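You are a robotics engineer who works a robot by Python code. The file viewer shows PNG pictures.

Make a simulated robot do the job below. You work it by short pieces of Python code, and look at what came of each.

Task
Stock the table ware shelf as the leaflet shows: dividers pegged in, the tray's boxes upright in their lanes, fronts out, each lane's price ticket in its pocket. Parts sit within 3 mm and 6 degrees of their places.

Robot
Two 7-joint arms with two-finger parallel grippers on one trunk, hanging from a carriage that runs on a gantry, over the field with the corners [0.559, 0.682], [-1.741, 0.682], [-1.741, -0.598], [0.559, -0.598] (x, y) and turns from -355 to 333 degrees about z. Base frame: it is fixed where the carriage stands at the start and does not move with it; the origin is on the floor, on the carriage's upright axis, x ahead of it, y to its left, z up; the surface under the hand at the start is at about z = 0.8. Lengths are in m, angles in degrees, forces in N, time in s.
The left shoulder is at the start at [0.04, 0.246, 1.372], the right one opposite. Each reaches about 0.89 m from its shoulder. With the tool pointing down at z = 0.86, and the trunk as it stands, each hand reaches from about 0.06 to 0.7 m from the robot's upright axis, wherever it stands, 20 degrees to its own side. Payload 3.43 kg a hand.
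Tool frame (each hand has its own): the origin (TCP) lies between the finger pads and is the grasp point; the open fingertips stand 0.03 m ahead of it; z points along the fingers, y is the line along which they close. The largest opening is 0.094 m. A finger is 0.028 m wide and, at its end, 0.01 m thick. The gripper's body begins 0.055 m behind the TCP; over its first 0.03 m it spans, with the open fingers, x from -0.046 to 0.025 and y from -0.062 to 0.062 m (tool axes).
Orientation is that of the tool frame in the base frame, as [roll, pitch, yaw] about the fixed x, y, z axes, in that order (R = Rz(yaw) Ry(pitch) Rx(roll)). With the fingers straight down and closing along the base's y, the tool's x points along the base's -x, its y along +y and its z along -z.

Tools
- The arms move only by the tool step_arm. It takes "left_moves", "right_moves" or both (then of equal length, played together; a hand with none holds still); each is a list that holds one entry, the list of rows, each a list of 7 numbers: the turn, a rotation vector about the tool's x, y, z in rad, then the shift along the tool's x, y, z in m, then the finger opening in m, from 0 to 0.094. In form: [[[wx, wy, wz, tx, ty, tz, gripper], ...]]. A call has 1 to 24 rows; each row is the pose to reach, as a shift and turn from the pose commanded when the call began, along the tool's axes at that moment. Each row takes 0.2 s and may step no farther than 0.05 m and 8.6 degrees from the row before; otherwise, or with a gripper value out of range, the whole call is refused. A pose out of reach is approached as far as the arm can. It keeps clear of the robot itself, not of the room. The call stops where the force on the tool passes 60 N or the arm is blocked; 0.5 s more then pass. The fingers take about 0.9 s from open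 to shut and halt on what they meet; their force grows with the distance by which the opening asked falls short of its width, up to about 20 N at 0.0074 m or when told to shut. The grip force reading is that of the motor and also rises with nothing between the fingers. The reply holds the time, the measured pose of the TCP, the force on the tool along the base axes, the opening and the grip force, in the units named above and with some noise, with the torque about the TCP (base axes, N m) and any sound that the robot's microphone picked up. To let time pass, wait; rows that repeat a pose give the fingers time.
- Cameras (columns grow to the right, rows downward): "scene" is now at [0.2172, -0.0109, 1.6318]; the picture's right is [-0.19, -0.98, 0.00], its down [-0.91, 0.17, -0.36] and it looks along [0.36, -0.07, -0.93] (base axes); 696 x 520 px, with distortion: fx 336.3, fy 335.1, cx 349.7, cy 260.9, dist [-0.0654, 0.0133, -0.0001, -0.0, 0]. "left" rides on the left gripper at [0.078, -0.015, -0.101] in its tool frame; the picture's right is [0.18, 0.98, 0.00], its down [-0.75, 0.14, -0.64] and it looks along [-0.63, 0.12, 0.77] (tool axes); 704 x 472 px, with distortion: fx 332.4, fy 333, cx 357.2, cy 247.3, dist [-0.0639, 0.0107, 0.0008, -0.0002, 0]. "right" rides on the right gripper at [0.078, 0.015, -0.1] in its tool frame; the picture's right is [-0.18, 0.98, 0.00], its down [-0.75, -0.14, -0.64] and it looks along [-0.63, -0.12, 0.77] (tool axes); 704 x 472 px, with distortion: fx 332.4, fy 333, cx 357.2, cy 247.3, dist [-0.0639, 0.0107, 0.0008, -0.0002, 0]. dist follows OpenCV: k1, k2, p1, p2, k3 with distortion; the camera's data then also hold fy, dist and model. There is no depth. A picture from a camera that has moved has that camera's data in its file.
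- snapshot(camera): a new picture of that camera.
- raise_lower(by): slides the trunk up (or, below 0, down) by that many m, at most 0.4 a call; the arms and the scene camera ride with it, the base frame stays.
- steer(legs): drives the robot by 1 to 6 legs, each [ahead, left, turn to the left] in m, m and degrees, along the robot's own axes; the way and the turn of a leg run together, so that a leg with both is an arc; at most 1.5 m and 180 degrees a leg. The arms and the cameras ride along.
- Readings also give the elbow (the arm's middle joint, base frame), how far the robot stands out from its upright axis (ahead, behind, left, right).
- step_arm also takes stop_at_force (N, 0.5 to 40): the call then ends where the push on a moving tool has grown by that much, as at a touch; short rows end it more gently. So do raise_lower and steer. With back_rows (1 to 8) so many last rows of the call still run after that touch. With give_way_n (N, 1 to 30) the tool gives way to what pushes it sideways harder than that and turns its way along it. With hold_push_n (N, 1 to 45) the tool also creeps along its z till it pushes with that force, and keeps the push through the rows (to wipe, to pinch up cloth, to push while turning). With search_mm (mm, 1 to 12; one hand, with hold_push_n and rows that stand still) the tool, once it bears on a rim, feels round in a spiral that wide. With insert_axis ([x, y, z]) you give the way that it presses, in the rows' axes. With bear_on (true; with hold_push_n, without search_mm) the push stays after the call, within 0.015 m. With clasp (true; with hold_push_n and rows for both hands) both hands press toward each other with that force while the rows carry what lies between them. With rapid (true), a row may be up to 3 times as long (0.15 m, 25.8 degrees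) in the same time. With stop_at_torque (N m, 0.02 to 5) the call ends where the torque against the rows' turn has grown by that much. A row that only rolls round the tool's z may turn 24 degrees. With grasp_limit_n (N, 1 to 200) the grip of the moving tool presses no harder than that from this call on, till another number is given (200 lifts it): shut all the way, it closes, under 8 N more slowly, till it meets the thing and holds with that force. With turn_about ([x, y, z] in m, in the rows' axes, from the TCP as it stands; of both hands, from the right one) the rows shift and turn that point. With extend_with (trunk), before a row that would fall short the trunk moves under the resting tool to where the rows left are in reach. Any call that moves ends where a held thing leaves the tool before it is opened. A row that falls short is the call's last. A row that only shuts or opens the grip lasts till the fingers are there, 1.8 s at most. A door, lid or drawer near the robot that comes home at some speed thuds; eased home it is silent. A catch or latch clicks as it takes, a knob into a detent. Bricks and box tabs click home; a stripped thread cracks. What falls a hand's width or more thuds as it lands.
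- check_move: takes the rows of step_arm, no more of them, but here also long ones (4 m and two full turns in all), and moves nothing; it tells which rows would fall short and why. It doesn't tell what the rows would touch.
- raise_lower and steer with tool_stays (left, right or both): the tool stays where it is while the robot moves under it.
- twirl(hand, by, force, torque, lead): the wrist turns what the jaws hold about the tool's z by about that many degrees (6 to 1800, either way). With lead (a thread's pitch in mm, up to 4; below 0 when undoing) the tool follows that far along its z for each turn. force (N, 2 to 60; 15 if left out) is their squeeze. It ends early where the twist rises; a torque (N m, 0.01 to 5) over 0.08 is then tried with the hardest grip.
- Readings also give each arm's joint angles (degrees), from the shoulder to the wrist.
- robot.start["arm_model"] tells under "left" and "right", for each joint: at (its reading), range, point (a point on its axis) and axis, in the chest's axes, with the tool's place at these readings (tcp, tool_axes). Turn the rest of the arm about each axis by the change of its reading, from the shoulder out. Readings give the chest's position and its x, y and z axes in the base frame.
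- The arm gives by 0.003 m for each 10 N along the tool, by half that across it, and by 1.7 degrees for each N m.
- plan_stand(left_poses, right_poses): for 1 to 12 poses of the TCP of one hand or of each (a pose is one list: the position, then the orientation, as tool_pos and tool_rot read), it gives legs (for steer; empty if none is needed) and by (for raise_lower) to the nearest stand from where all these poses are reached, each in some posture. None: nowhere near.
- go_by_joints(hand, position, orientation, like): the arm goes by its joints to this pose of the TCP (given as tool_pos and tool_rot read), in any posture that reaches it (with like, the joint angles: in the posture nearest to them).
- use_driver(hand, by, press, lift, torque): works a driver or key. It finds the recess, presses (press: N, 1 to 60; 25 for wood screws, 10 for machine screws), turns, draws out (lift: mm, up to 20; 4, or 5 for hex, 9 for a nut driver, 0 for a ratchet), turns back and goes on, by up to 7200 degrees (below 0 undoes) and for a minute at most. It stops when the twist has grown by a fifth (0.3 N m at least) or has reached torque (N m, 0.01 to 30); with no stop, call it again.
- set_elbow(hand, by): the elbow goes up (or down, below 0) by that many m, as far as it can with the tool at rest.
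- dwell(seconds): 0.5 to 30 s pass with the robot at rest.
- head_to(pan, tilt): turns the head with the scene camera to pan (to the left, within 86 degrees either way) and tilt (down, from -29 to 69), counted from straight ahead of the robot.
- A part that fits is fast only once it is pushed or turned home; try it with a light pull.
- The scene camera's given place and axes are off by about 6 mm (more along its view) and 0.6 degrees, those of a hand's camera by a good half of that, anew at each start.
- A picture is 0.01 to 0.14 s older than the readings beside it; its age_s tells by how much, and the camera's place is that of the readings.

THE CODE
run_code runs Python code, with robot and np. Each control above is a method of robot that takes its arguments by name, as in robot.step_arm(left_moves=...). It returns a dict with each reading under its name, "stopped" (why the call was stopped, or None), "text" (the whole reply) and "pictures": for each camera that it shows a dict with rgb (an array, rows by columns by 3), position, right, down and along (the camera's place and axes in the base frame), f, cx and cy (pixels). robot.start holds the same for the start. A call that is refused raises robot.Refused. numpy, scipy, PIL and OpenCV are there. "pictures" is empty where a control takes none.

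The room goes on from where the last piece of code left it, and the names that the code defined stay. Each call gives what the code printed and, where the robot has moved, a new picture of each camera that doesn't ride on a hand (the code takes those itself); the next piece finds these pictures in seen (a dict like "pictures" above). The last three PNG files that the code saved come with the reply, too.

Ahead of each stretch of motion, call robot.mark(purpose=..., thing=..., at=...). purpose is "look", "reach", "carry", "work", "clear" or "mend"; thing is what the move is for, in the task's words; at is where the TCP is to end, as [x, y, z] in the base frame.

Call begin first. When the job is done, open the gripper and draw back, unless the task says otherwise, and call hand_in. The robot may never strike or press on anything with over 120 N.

Request:
begin()

```text
The code runs in /workdir/runs/start0.
time: 0.0
left_tool_pos: [0.4054, 0.4113, 1.2515]
left_tool_rot: [-179.9, 0.1, 180.0]
left_force: [0.3, 0.9, 0.1]
left_ft_torque: [-0.03, -0.02, 0.01]
left_finger_gap: 0.094
left_grasp_force: 0.2
left_joint angles: [-15.7, 129.6, 16.4, 115.6, -68.5, 32.1, 133.2]
left_elbow: [0.1261, 0.4985, 1.5773]
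right_tool_pos: [0.4249, -0.3255, 1.2522]
right_tool_rot: [179.9, -0.1, -180.0]
right_force: [0.2, 0.2, 0.3]
right_ft_torque: [-0.03, -0.03, -0.02]
right_finger_gap: 0.0939
right_grasp_force: 0.0
right_joint angles: [-24.1, 137.6, 27.6, 118.1, -62.4, 34.0, 148.5]
right_elbow: [0.1717, -0.4651, 1.5995]
trunk travel left (down, up): [-0.525, 0.256]
robot x, y, heading: [-0.0015, -0.0004, -0.1]
stands out: [0.478, 0.094, 0.586, 0.547]
chest position: [0.0001, -0.0003, 1.3709]
chest axes: [[1.0, 0.0, 0.0], [0.0, 1.0, 0.0], [0.0, 0.0, 1.0]]
head pan, tilt: [-10.8, 68.6]
at 0 s; pictures: scene
```

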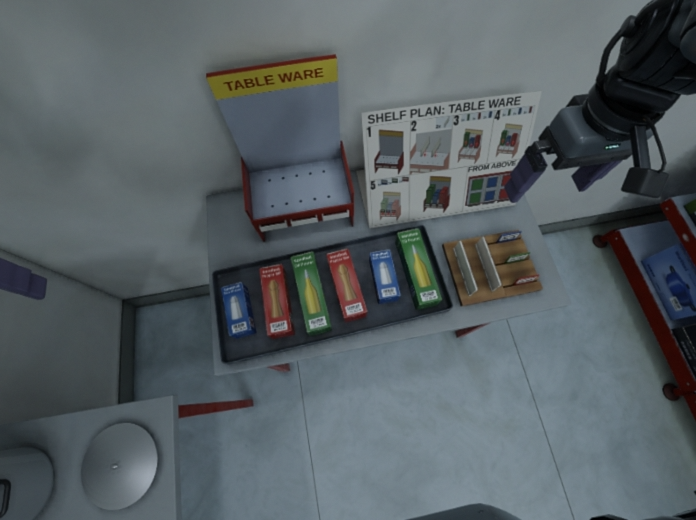

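```python
import numpy as np, cv2
from PIL import Image
print(robot.start.keys())
for k,v in robot.start.items():
    if k not in('pictures','text'): print(k, v)
P={}
for c in ['scene','left','right']:
    r=robot.snapshot(camera=c)
    P[c]=r['pictures'][c]
    print({k:v for k,v in P[c].items() if k!='rgb'})
Image.fromarray(P['left']['rgb']).save('l.png')
Image.fromarray(P['right']['rgb']).save('r.png')
im=Image.fromarray(P['scene']['rgb']).crop((190,40,580,380)).resize((1560,1360),Image.LANCZOS); im.save('s.png')
```

```text
dict_keys(['stopped', 'text', 'time', 'left_tool_pos', 'left_tool_rot', 'left_force', 'left_ft_torque', 'left_finger_gap', 'left_grasp_force', 'left_joint angles', 'left_elbow', 'right_tool_pos', 'right_tool_rot', 'right_force', 'right_ft_torque', 'right_finger_gap', 'right_grasp_force', 'right_joint angles', 'right_elbow', 'trunk travel left (down, up)', 'robot x, y, heading', 'stands out', 'chest position', 'chest axes', 'head pan, tilt', 'pictures', 'arm_model'])
stopped None
time 0.0
left_tool_pos [0.4054, 0.4113, 1.2515]
left_tool_rot [-179.9, 0.1, 180.0]
left_force [0.3, 0.9, 0.1]
left_ft_torque [-0.03, -0.02, 0.01]
left_finger_gap 0.094
left_grasp_force 0.2
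left_joint angles [-15.7, 129.6, 16.4, 115.6, -68.5, 32.1, 133.2]
left_elbow [0.1261, 0.4985, 1.5773]
right_tool_pos [0.4249, -0.3255, 1.2522]
right_tool_rot [179.9, -0.1, -180.0]
right_force [0.2, 0.2, 0.3]
right_ft_torque [-0.03, -0.03, -0.02]
right_finger_gap 0.0939
right_grasp_force 0.0
right_joint angles [-24.1, 137.6, 27.6, 118.1, -62.4, 34.0, 148.5]
right_elbow [0.1717, -0.4651, 1.5995]
trunk travel left (down, up) [-0.525, 0.256]
robot x, y, heading [-0.0015, -0.0004, -0.1]
stands out [0.478, 0.094, 0.586, 0.547]
chest position [0.0001, -0.0003, 1.3709]
chest axes [[1.0, 0.0, 0.0], [0.0, 1.0, 0.0], [0.0, 0.0, 1.0]]
head pan, tilt [-10.8, 68.6]
arm_model {'left': {'at': [-15.66, 129.56, 16.35, 115.59, -68.53, 32.1, 133.18], 'range': [[-66.0, 170.0], [-23.0, 147.0], [-147.0, 147.0], [2.0, 144.0], [-84.0, 84.0], [-115.0, 115.0], [-172.0, 172.0]], 'point': [[0.04, 0.1732, 0.0], [0.04, 0.2462, 0.0], [0.0575, 0.3245, 0.0624], [0.129, 0.5018, 0.2062], [0.3769, 0.3811, 0.1351], [0.4053, 0.4114, 0.0689], [0.4053, 0.4114, 0.0139]], 'axis': [[0.0, -1.0, 0.0], [0.9629, 0.0, -0.27], [-0.172, -0.7709, -0.6133], [0.0714, 0.6111, -0.7883], [-0.5794, -0.6179, -0.5315], [-0.7294, 0.6841, 0.0], [-0.0002, -0.0001, 1.0]], 'slides': [False, False, False, False, False, False, False], 'tcp': [0.4054, 0.4114, -0.1211], 'tool_axes': [[-1.0, -0.0003, -0.0002], [-0.0003, 1.0, 0.0001], [0.0002, 0.0001, -1.0]]}, 'right': {'at': [-24.07, 137.58, 27.6, 118.1, -62.36, 33.95, 148.46], 'range': [[-66.0, 170.0], [-23.0, 147.0], [-147.0, 147.0], [2.0, 144.0], [-84.0, 84.0], [-115.0, 115.0], [-172.0, 172.0]], 'point': [[0.04, -0.1732, 0.0], [0.04, -0.2462, 0.0], [0.0706, -0.3147, 0.0685], [0.1713, -0.464, 0.226], [0.3871, -0.3023, 0.1346], [0.4243, -0.3251, 0.0698], [0.4243, -0.3251, 0.0148]], 'axis':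 [[0.0, -1.0, 0.0], [-0.913, 0.0, 0.4079], [0.3011, -0.6746, 0.674], [-0.1791, 0.6542, 0.7348], [0.7068, -0.4339, 0.5587], [0.5232, 0.8522, 0.0001], [0.0002, -0.0001, -1.0]], 'slides': [False, False, False, False, False, False, False], 'tcp': [0.4244, -0.3251, -0.1202], 'tool_axes': [[-1.0, 0.0, -0.0002], [0.0, 1.0, -0.0001], [0.0002, -0.0001, -1.0]]}}
{'position': array([ 0.2172, -0.0109,  1.6318]), 'right': array([-0.1873, -0.9823,  0.    ]), 'down': array([-0.9146,  0.1744, -0.3648]), 'along': array([ 0.3583, -0.0683, -0.9311]), 'f': 336.3, 'cx': 349.7, 'cy': 260.9, 'fy': 335.1, 'dist': array([-0.0654,  0.0133, -0.0001, -0.    ,  0.    ]), 'model': 'radial', 'age_s': 0.023}
{'position': array([0.3276, 0.3964, 1.3506]), 'right': array([-0.1846,  0.9829,  0.    ]), 'down': array([0.7548, 0.1418, 0.6405]), 'along': array([ 0.6294,  0.1183, -0.768 ]), 'f': 332.4, 'cx': 357.2, 'cy': 247.3, 'fy': 333.0, 'dist': array([-0.0639,  0.0107,  0.0008, -0.0002,  0.    ]), 'model': 'radial', 'age_s': 0.045}
{'position': array([ 0.3466, -0.3105,  1.3522]), 'right': array([1.842e-01, 9.829e-01, 7.000e-04]), 'down': array([ 0.7532, -0.1416,  0.6424]), 'along': array([ 0.6315, -0.1178, -0.7664]), 'f': 332.4, 'cx': 357.2, 'cy': 247.3, 'fy': 333.0, 'dist': array([-0.0639,  0.0107,  0.0008, -0.0002,  0.    ]), 'model': 'radial', 'age_s': 0.016}
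at 0 s; pictures: l.png, r.png, s.png
```

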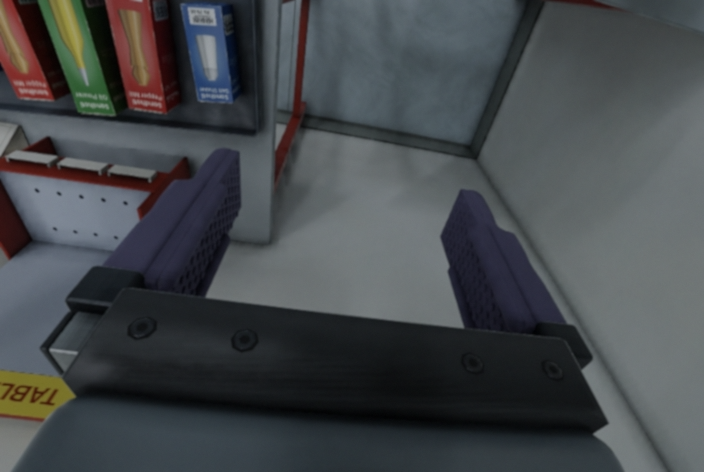

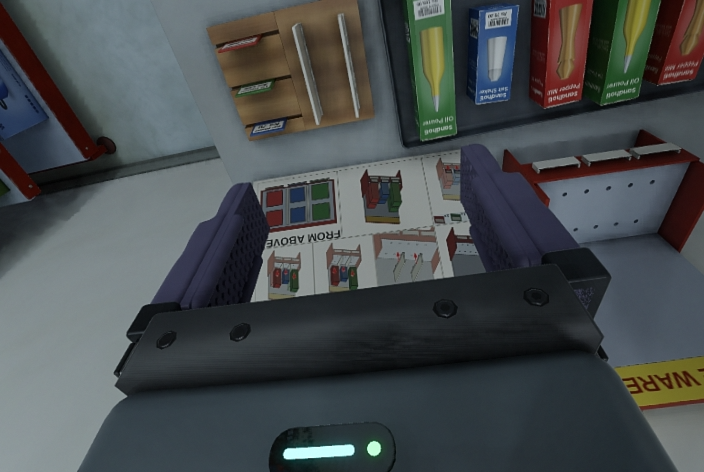

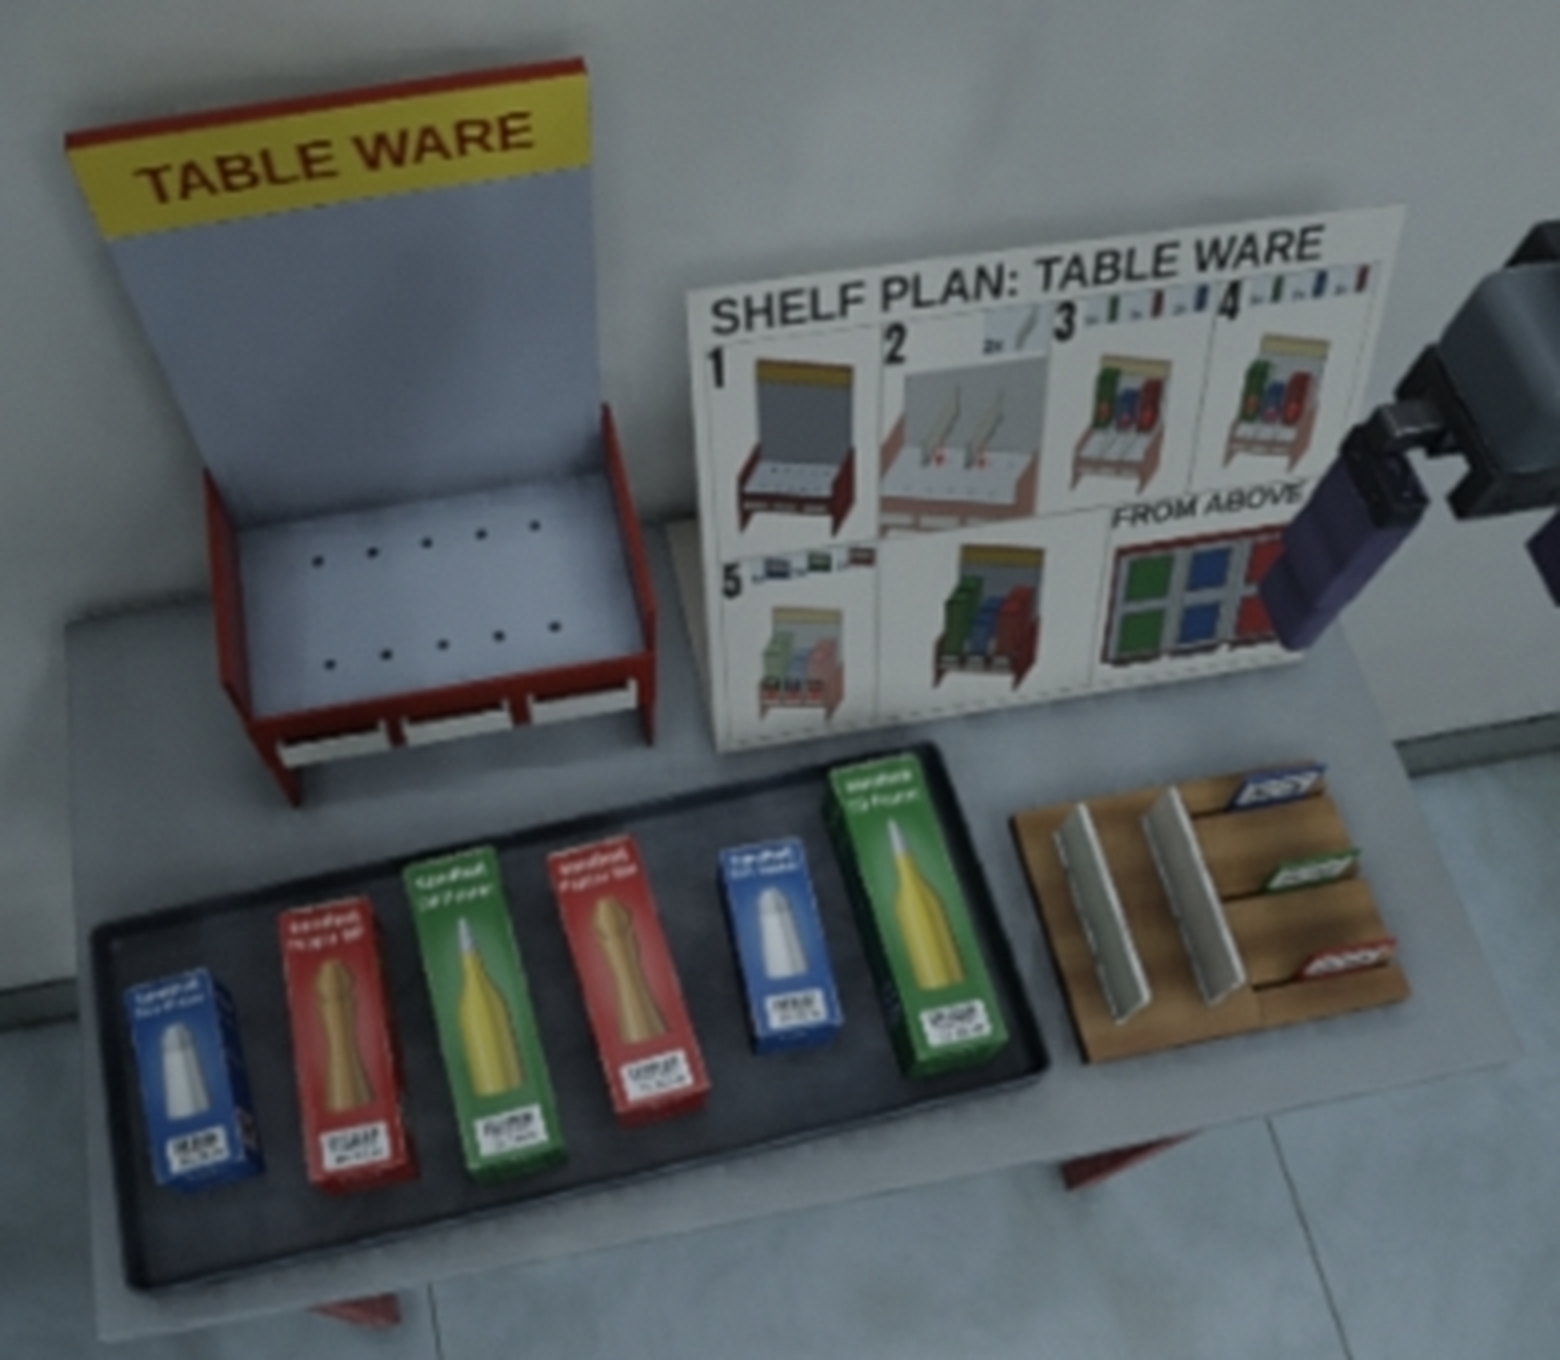

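```python
from scipy.spatial.transform import Rotation as Rot
def avg(c,n=8):
    ims=[];
    for i in range(n):
        r=robot.snapshot(camera=c); p=r['pictures'][c]; ims.append(p['rgb'].astype(np.float32))
    p=dict(p); p['rgb']=np.mean(ims,0); p['reading']={k:v for k,v in r.items() if k not in('pictures','text')}
    return p
def KD(p): return np.array([[p['f'],0,p['cx']],[0,p['fy'],p['cy']],[0,0,1.]]), np.array(p['dist'],float)
def RC(p):
    M=np.array([p['right'],p['down'],p['along']],float)
    u,s,vt=np.linalg.svd(M); return u@vt
def ray(p,uv):
    K,D=KD(p)
    n=cv2.undistortPointsIter(np.array(uv,float).reshape(-1,1,2),K,D,None,None,(3,50,1e-10)).reshape(-1,2)
    d=np.c_[n,np.ones(len(n))]@RC(p)
    return d/np.linalg.norm(d,axis=1,keepdims=True)
def onz(p,uv,z):
    d=ray(p,uv); o=np.array(p['position']); t=(z-o[2])/d[:,2]
    return o+d*t[:,None]
def proj(p,X):
    K,D=KD(p); X=np.array(X,float).reshape(-1,3)
    Xc=(X-np.array(p['position']))@RC(p).T
    return cv2.projectPoints(Xc,np.zeros(3),np.zeros(3),K,D)[0].reshape(-1,2)
def tri(obs):
    A=np.zeros((3,3));b=np.zeros(3)
    for p,uv in obs:
        d=ray(p,uv)[0];M=np.eye(3)-np.outer(d,d);A+=M;b+=M@np.array(p['position'])
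    X=np.linalg.solve(A,b)
    return X,[np.round(proj(p,X)[0]-np.array(uv),2) for p,uv in obs]
def crop(p,box,s,name,gain=1.0,grid=10,pts=None,rot=False,gamma=1.0):
    x0,y0,x1,y1=box
    im=np.clip(255*((p['rgb'].astype(np.float32)*gain/255).clip(0,1))**gamma,0,255).astype(np.uint8)
    # pixel centres are integer coordinates
    M=np.array([[s,0,-x0*s],[0,s,-y0*s]],float)
    o=cv2.warpAffine(im,M,(int((x1-x0)*s),int((y1-y0)*s)),flags=cv2.INTER_CUBIC)
    if grid:
        for x in range(int(np.ceil(x0/grid))*grid,x1,grid):
            X=int((x-x0)*s); cv2.line(o,(X,0),(X,8),(255,255,0),1); cv2.putText(o,str(x),(X-10,20),0,0.38,(255,255,0),1)
            for y in range(int(np.ceil(y0/grid))*grid,y1,grid):
                Y=int((y-y0)*s); cv2.circle(o,(X,Y),1,(0,255,255),-1)
        for y in range(int(np.ceil(y0/grid))*grid,y1,grid):
            Y=int((y-y0)*s); cv2.line(o,(0,Y),(8,Y),(255,255,0),1); cv2.putText(o,str(y),(10,Y+4),0,0.38,(255,255,0),1)
    if pts is not None:
        for u,v in pts:
            cv2.drawMarker(o,(int(round((u-x0)*s)),int(round((v-y0)*s))),(255,0,255),cv2.MARKER_CROSS,9,1)
    if rot: o=o[::-1,::-1]
    Image.fromarray(o).save(name)
S0=avg('scene',12);L0=avg('left',12);R0=avg('right',12)
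crop(S0,(355,85,550,235),8,'a.png',1.6,grid=0)
crop(R0,(240,140,490,310),6,'b.png',1.6,grid=0,rot=True)
crop(R0,(195,0,385,150),8,'c.png',1.5,grid=0,rot=True)
```

```text
at 0 s; pictures: a.png, b.png, c.png
```

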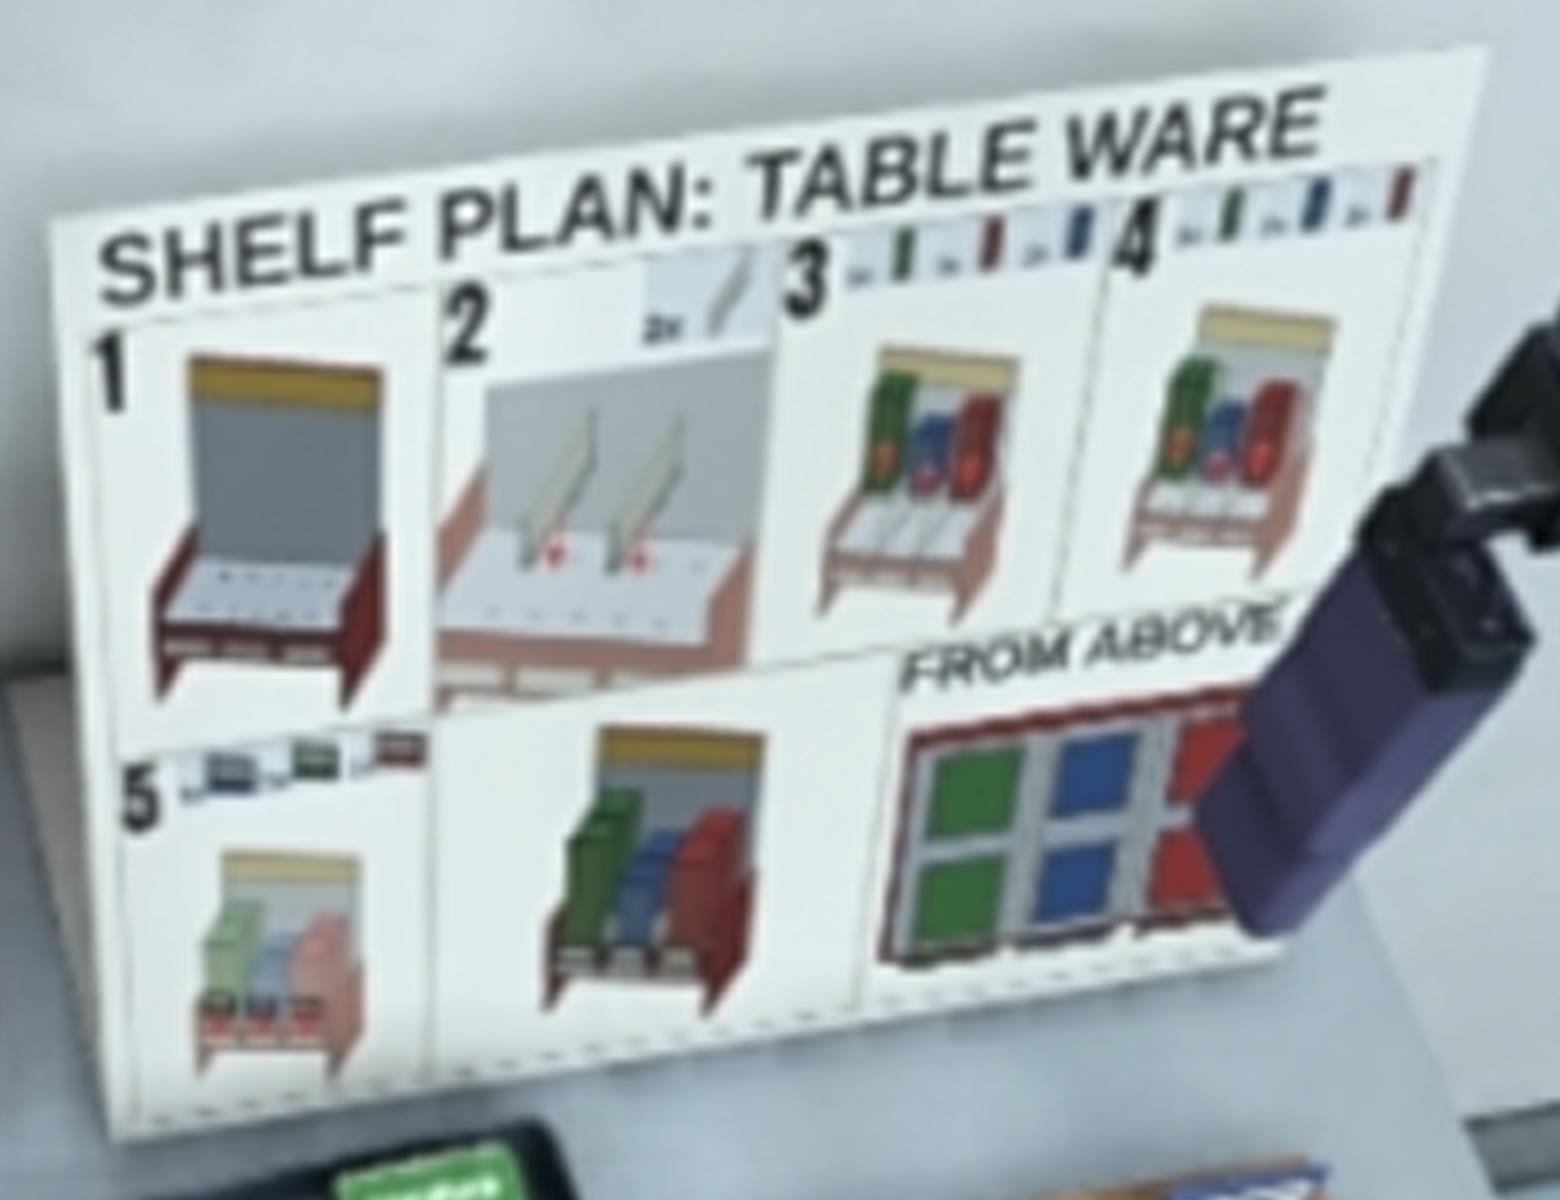

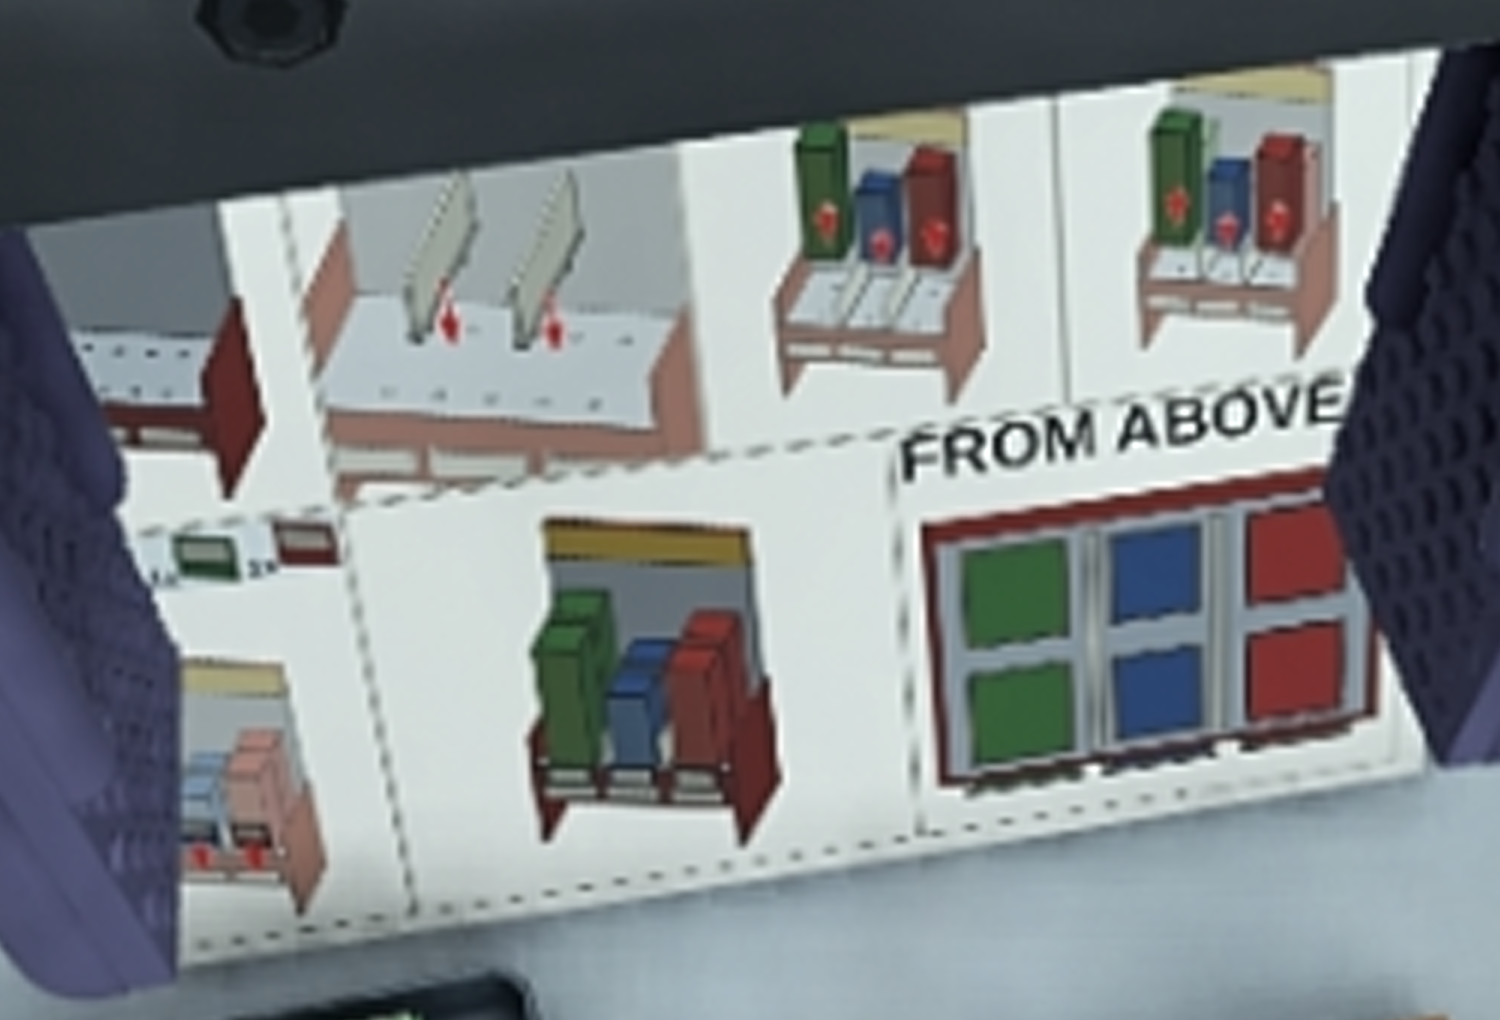

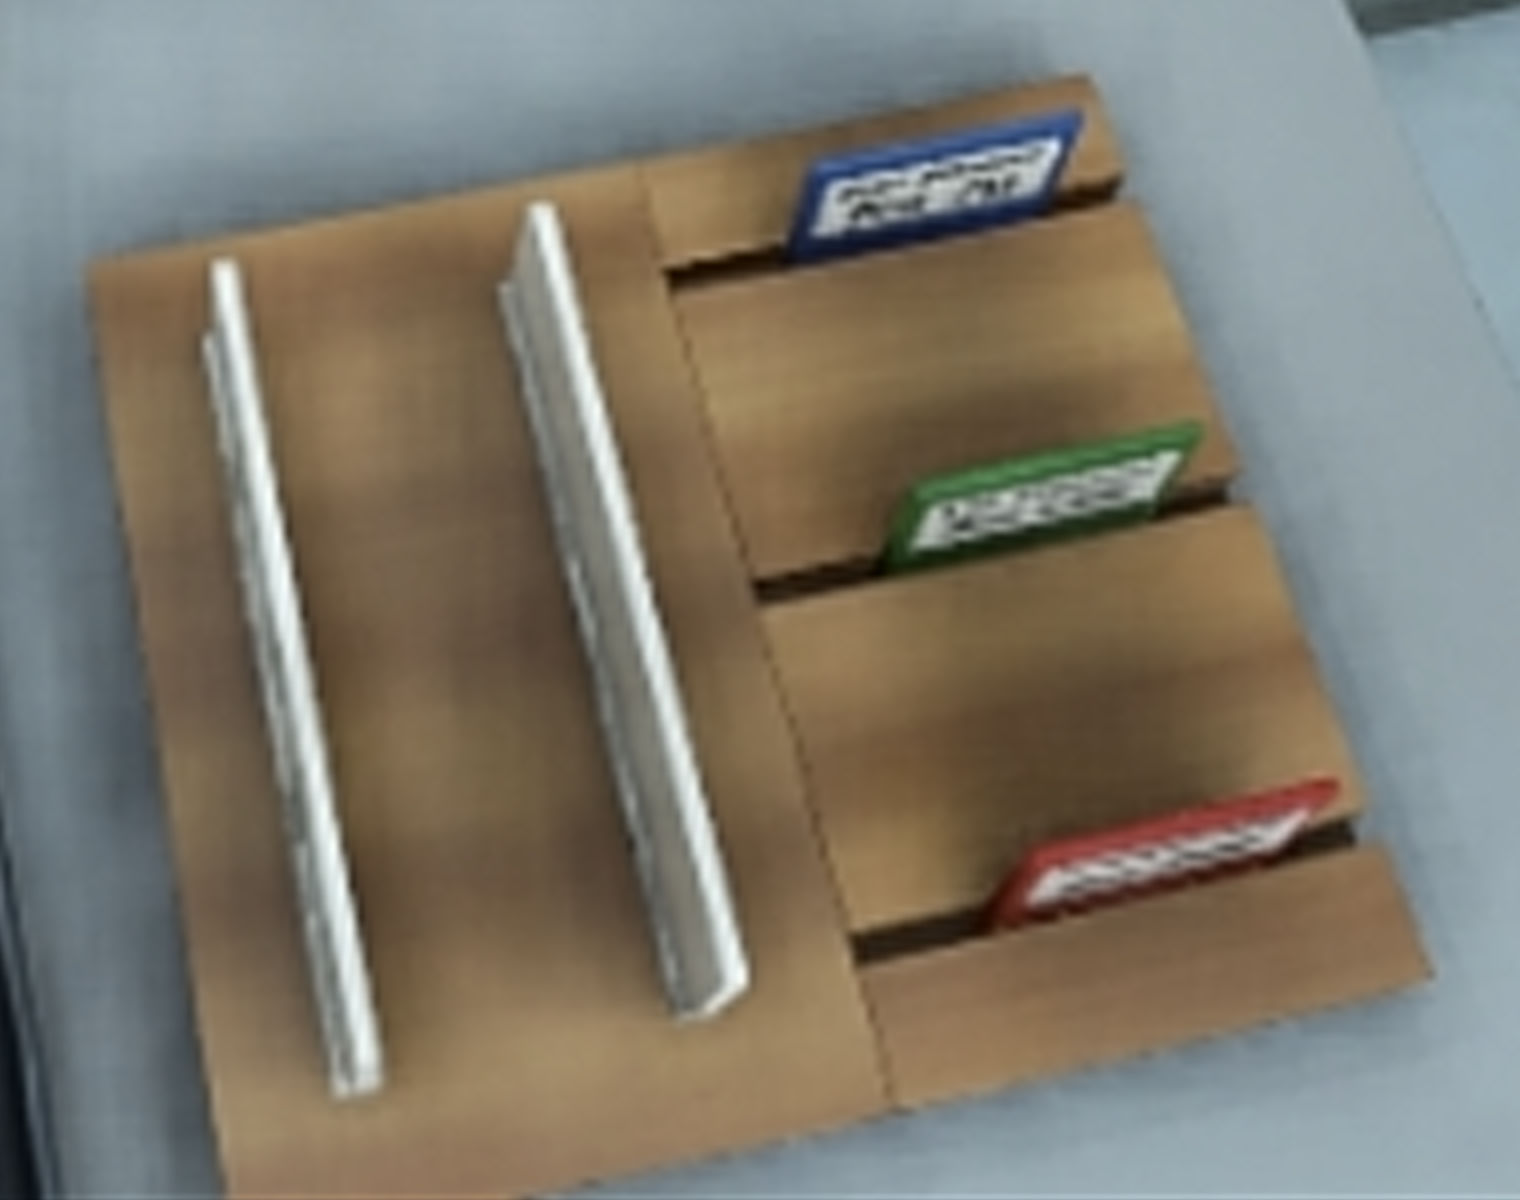

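```python
crop(S0,(230,130,370,250),10,'a.png',1.6)
crop(R0,(490,120,704,270),7,'b.png',1.6)
crop(L0,(0,125,210,275),7,'c.png',1.6)
```

```text
at 0 s; pictures: a.png, b.png, c.png
```

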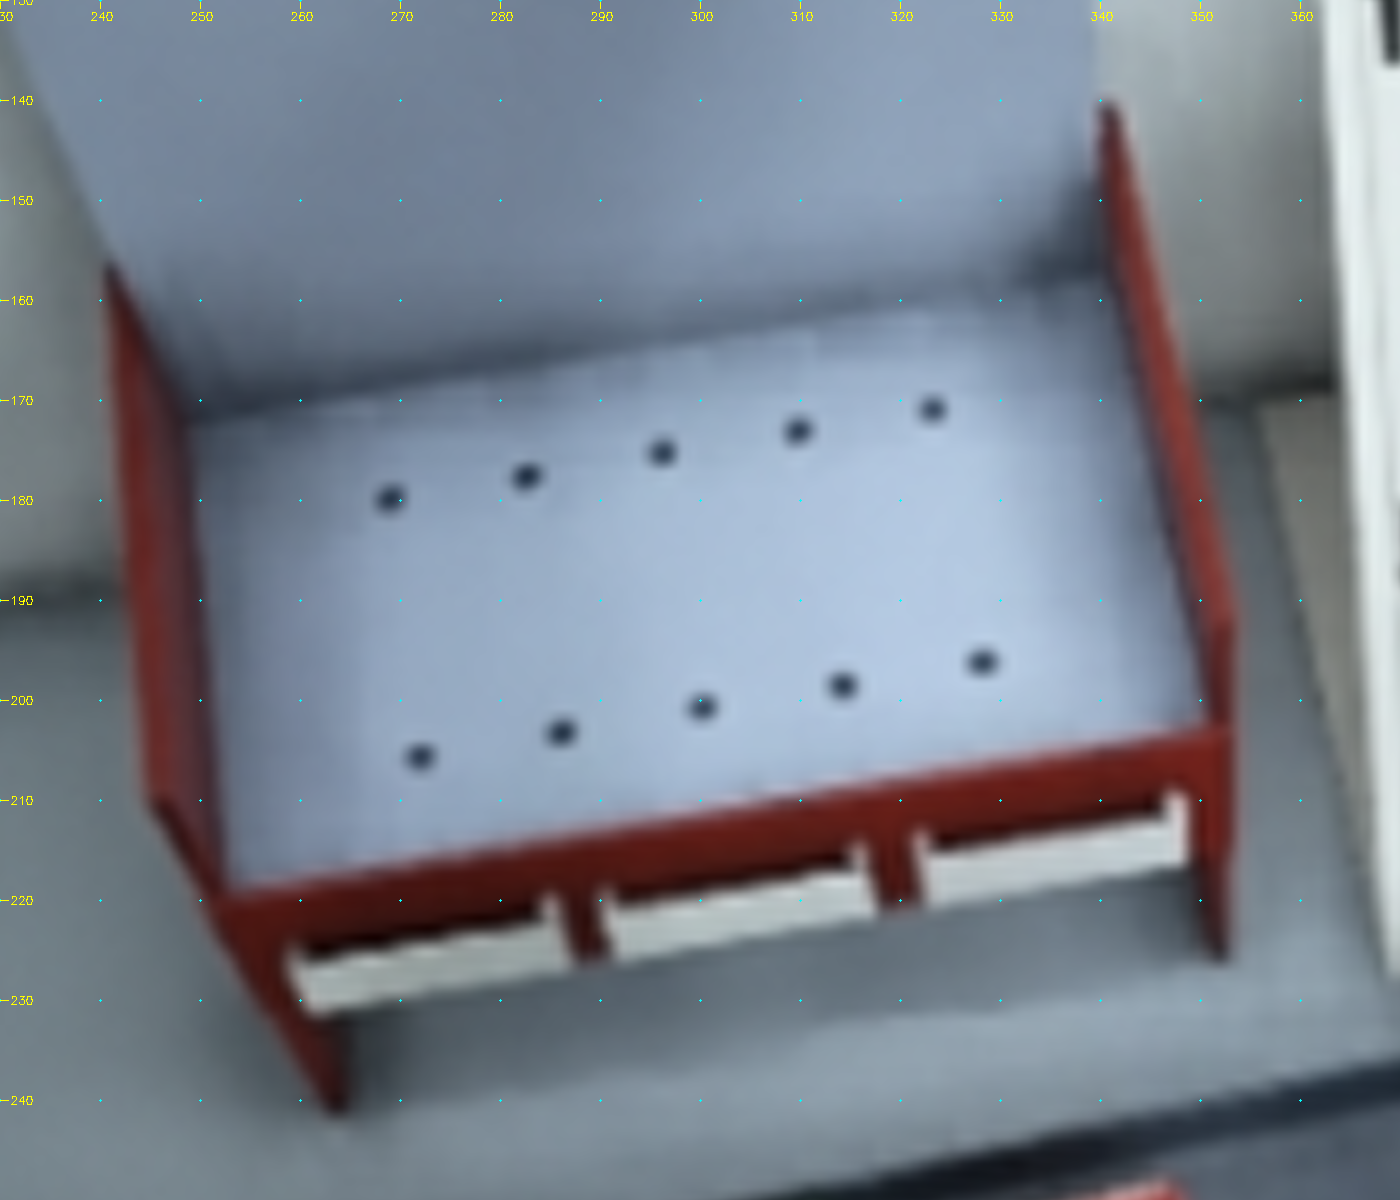

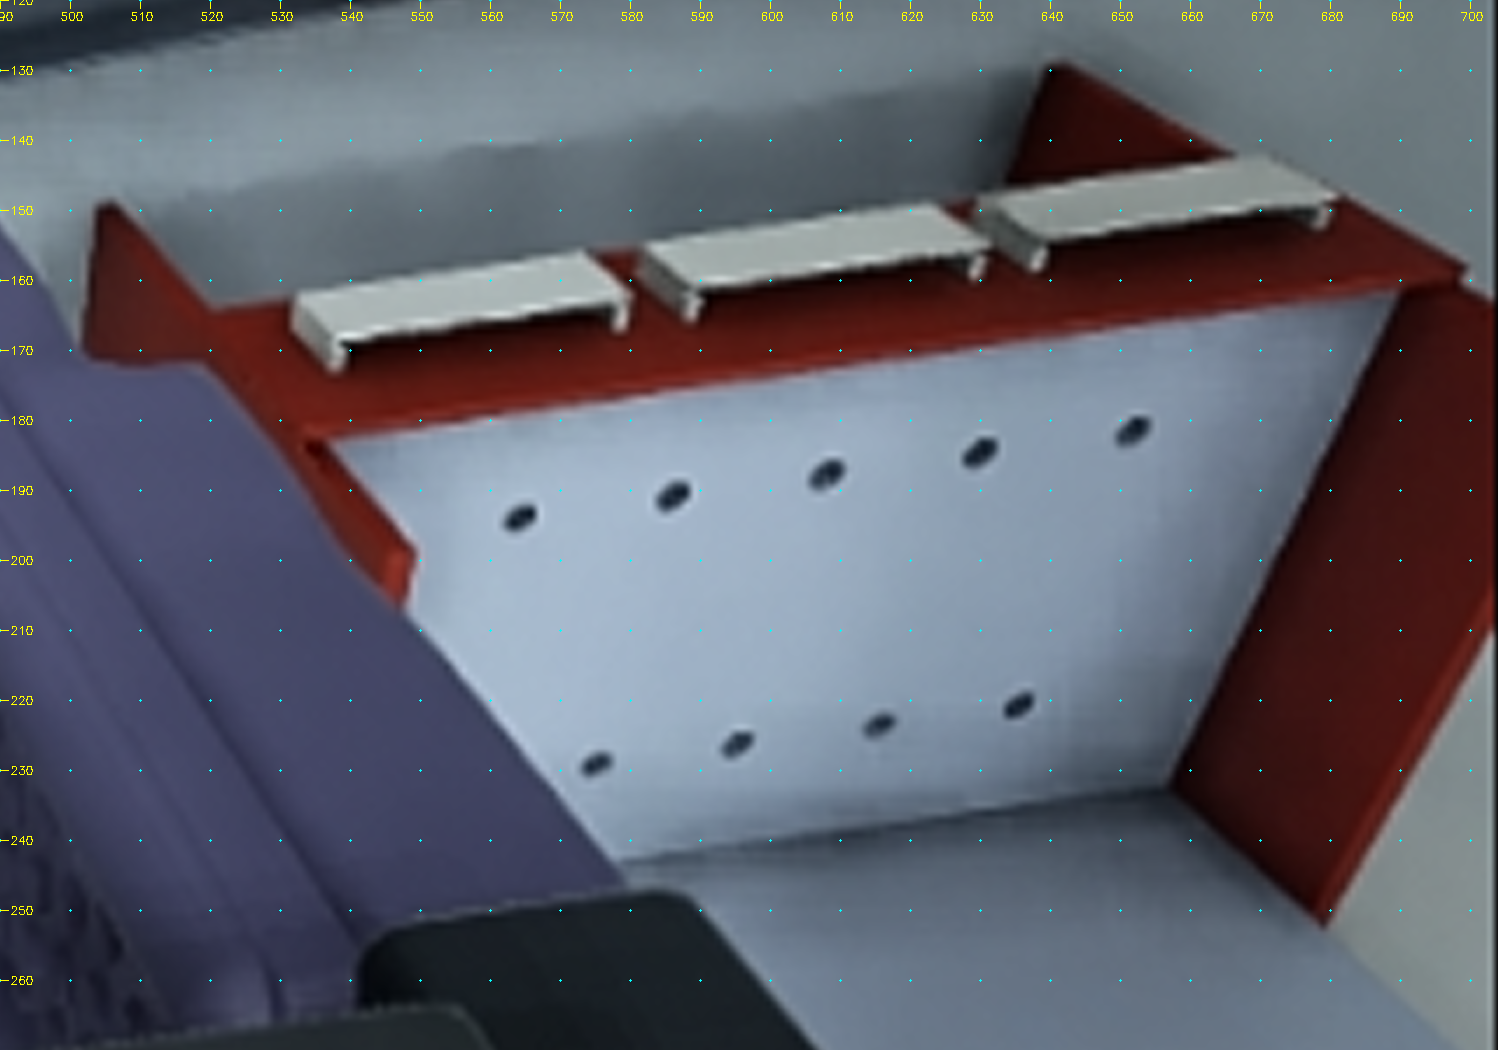

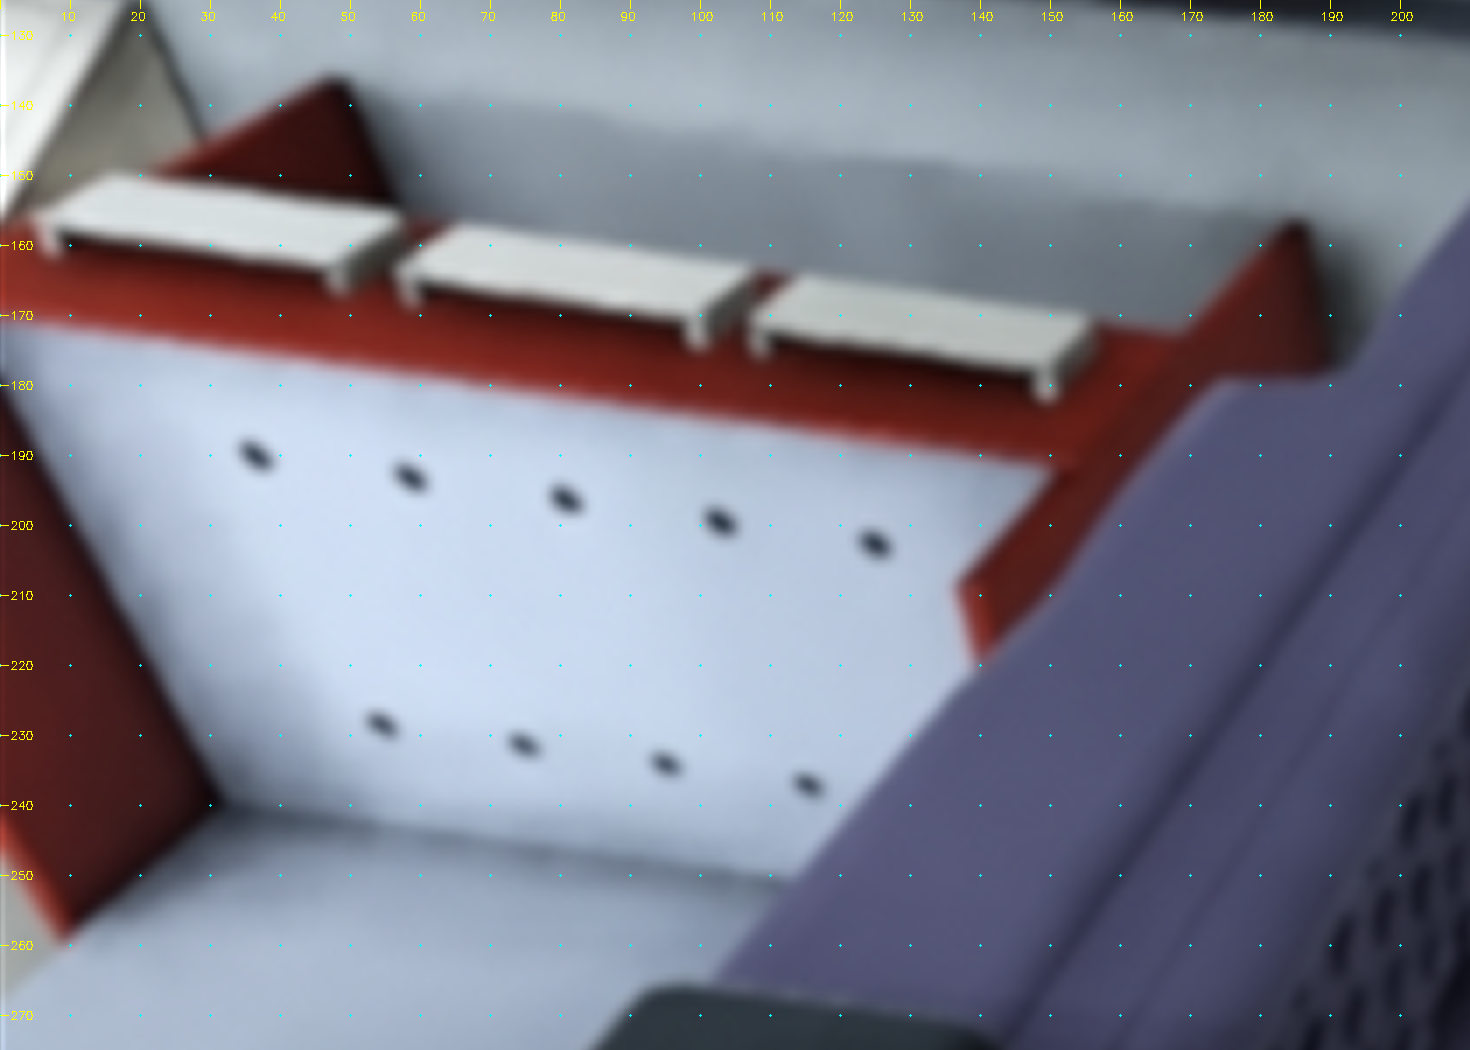

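```python
def blob(p,uv,r=4):
    g=p['rgb'].mean(2); u,v=uv
    for it in range(3):
        iu,iv=int(round(u)),int(round(v))
        w=g[iv-r:iv+r+1,iu-r:iu+r+1]
        bg=np.percentile(w,75); d=np.clip(bg-w-0.15*(bg-w.min()),0,None)
        yy,xx=np.mgrid[iv-r:iv+r+1,iu-r:iu+r+1]
        u,v=(d*xx).sum()/d.sum(),(d*yy).sum()/d.sum()
    return (u,v)
# index: F/B row, 1..5 from the left (+y)
hs={'F1':(272,205.7),'F2':(286.2,203.2),'F3':(300.3,200.8),'F4':(314.3,198.5),'F5':(328.3,196.2),'B1':(269,179.8),'B2':(282.7,177.7),'B3':(296.3,175.3),'B4':(309.8,173),'B5':(323.3,171)}
hr={'F5':(564.3,193.9),'F4':(586.1,190.8),'F3':(608,187.7),'F2':(630,184.5),'F1':(651.9,181.5),'B4':(575.1,229),'B3':(595.3,226.2),'B2':(615.6,223.4),'B1':(635.6,220.7)}
hl={'F5':(36.6,190),'F4':(58.7,193.2),'F3':(80.9,196.3),'F2':(103,199.5),'F1':(125,202.7),'B5':(54.6,228.5),'B4':(74.9,231.4),'B3':(95.1,234.1),'B2':(115.4,237.1)}
hs={k:blob(S0,v) for k,v in hs.items()};hr={k:blob(R0,v) for k,v in hr.items()};hl={k:blob(L0,v) for k,v in hl.items()}
for k in hs:
    o=[(S0,hs[k])]+([(R0,hr[k])] if k in hr else [])+([(L0,hl[k])] if k in hl else [])
    X,e=tri(o); print(k,X.round(4),e, tri(o[1:])[0].round(4) if len(o)==3 else '')
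feat={'footL':[(S0,(263.6,241.5)),(R0,(641,129)),(L0,(185.5,156.3))],
'footR':[(S0,(351.8,226.3)),(R0,(505.5,148.6)),(L0,(48,135.8))],
'sideRtopfront':[(S0,(352.5,191)),(R0,(547.5,198.5))],
'sideLtopfront':[(S0,(245.5,210)),(L0,(138,208.5))],
'sideLtopback':[(S0,(241,156.3)),(R0,(679.5,252.3))],
'sideRtopback':[(S0,(340.8,140)),(L0,(9,259.3))],
'floorBL':[(S0,(249,172)),(R0,(657,232.5))],
'floorBR':[(S0,(341,157.5)),(L0,(32,239.5))],
'pocketL_outer_top_L':[(S0,(258.7,226.3)),(R0,(681,148.3)),(L0,(150.8,178))],
'pocketR_outer_top_R':[(S0,(348.6,211.3)),(R0,(537,169)),(L0,(5,157.5))],
}
for k,o in feat.items():
    X,e=tri(o); print(k,X.round(4),e)
crop(S0,(200,215,470,375),6,'a.png',1.6)
crop(R0,(380,0,704,160),5,'b.png',1.6)
crop(L0,(0,0,290,150),5,'c.png',1.6)
```

```text
F1 [0.6612 0.0919 0.9206] [array([2.02, 2.43]), array([1.83, 2.28]), array([1.52, 1.97])] [0.6584 0.0893 0.9189]
F2 [0.661  0.0576 0.9211] [array([1.82, 2.58]), array([1.56, 2.43]), array([1.39, 2.03])] [0.658  0.0554 0.9194]
F3 [0.6607 0.0235 0.9216] [array([1.6 , 2.72]), array([1.29, 2.57]), array([1.22, 2.07])] [0.6575 0.0216 0.9199]
F4 [ 0.6603 -0.0107  0.922 ] [array([1.4 , 2.67]), array([1.09, 2.56]), array([1.11, 1.97])] [ 0.6571 -0.0122  0.9205]
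F5 [ 0.66   -0.0447  0.9225] [array([1.15, 2.78]), array([0.82, 2.72]), array([0.9 , 1.94])] [ 0.6567 -0.0458  0.921 ]
B1 [0.7489 0.0996 0.9098] [array([0.13, 2.46]), array([-0.21,  3.62])] 
B2 [0.7365 0.0576 0.9214] [array([1.8 , 2.76]), array([1.39, 2.75]), array([1.32, 1.7 ])] [0.733  0.0555 0.9196]
B3 [0.7363 0.0235 0.9219] [array([1.85, 3.2 ]), array([1.36, 3.05]), array([1.36, 2.05])] [0.7323 0.0215 0.9199]
B4 [ 0.7359 -0.0108  0.9221] [array([1.46, 3.03]), array([1.01, 2.94]), array([1.11, 1.83])] [ 0.7321 -0.0123  0.9204]
B5 [ 0.736  -0.0439  0.9261] [array([0.73, 2.19]), array([0.22, 3.39])] 
footL [0.6307 0.143  0.8011] [array([2.09, 1.71]), array([1.96, 1.02]), array([1.38, 2.11])]
footR [ 0.6278 -0.0974  0.8056] [array([0.84, 2.17]), array([0.61, 1.87]), array([0.51, 1.78])]
sideRtopfront [ 0.6326 -0.097   0.9706] [array([0.17, 3.19]), array([-0.03,  5.3 ])]
sideLtopfront [0.627  0.1458 0.978 ] [array([0.82, 2.25]), array([0.16, 3.84])]
sideLtopback [0.787  0.1519 0.9632] [array([0.13, 3.6 ]), array([-0.36,  5.15])]
sideRtopback [ 0.7751 -0.0984  0.9775] [array([1.3 , 3.89]), array([0.3 , 5.89])]
floorBL [0.7807 0.1468 0.9115] [array([0.1 , 2.23]), array([-0.23,  3.2 ])]
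floorBR [ 0.7685 -0.095   0.9264] [array([0.69, 2.08]), array([0.22, 3.15])]
pocketL_outer_top_L [0.6203 0.132  0.904 ] [array([2.11, 2.47]), array([1.97, 2.12]), array([1.48, 2.35])]
pocketR_outer_top_R [ 0.6182 -0.0866  0.9075] [array([0.82, 2.55]), array([0.58, 2.81]), array([0.61, 1.57])]
at 0 s; pictures: a.png, b.png, c.png
```

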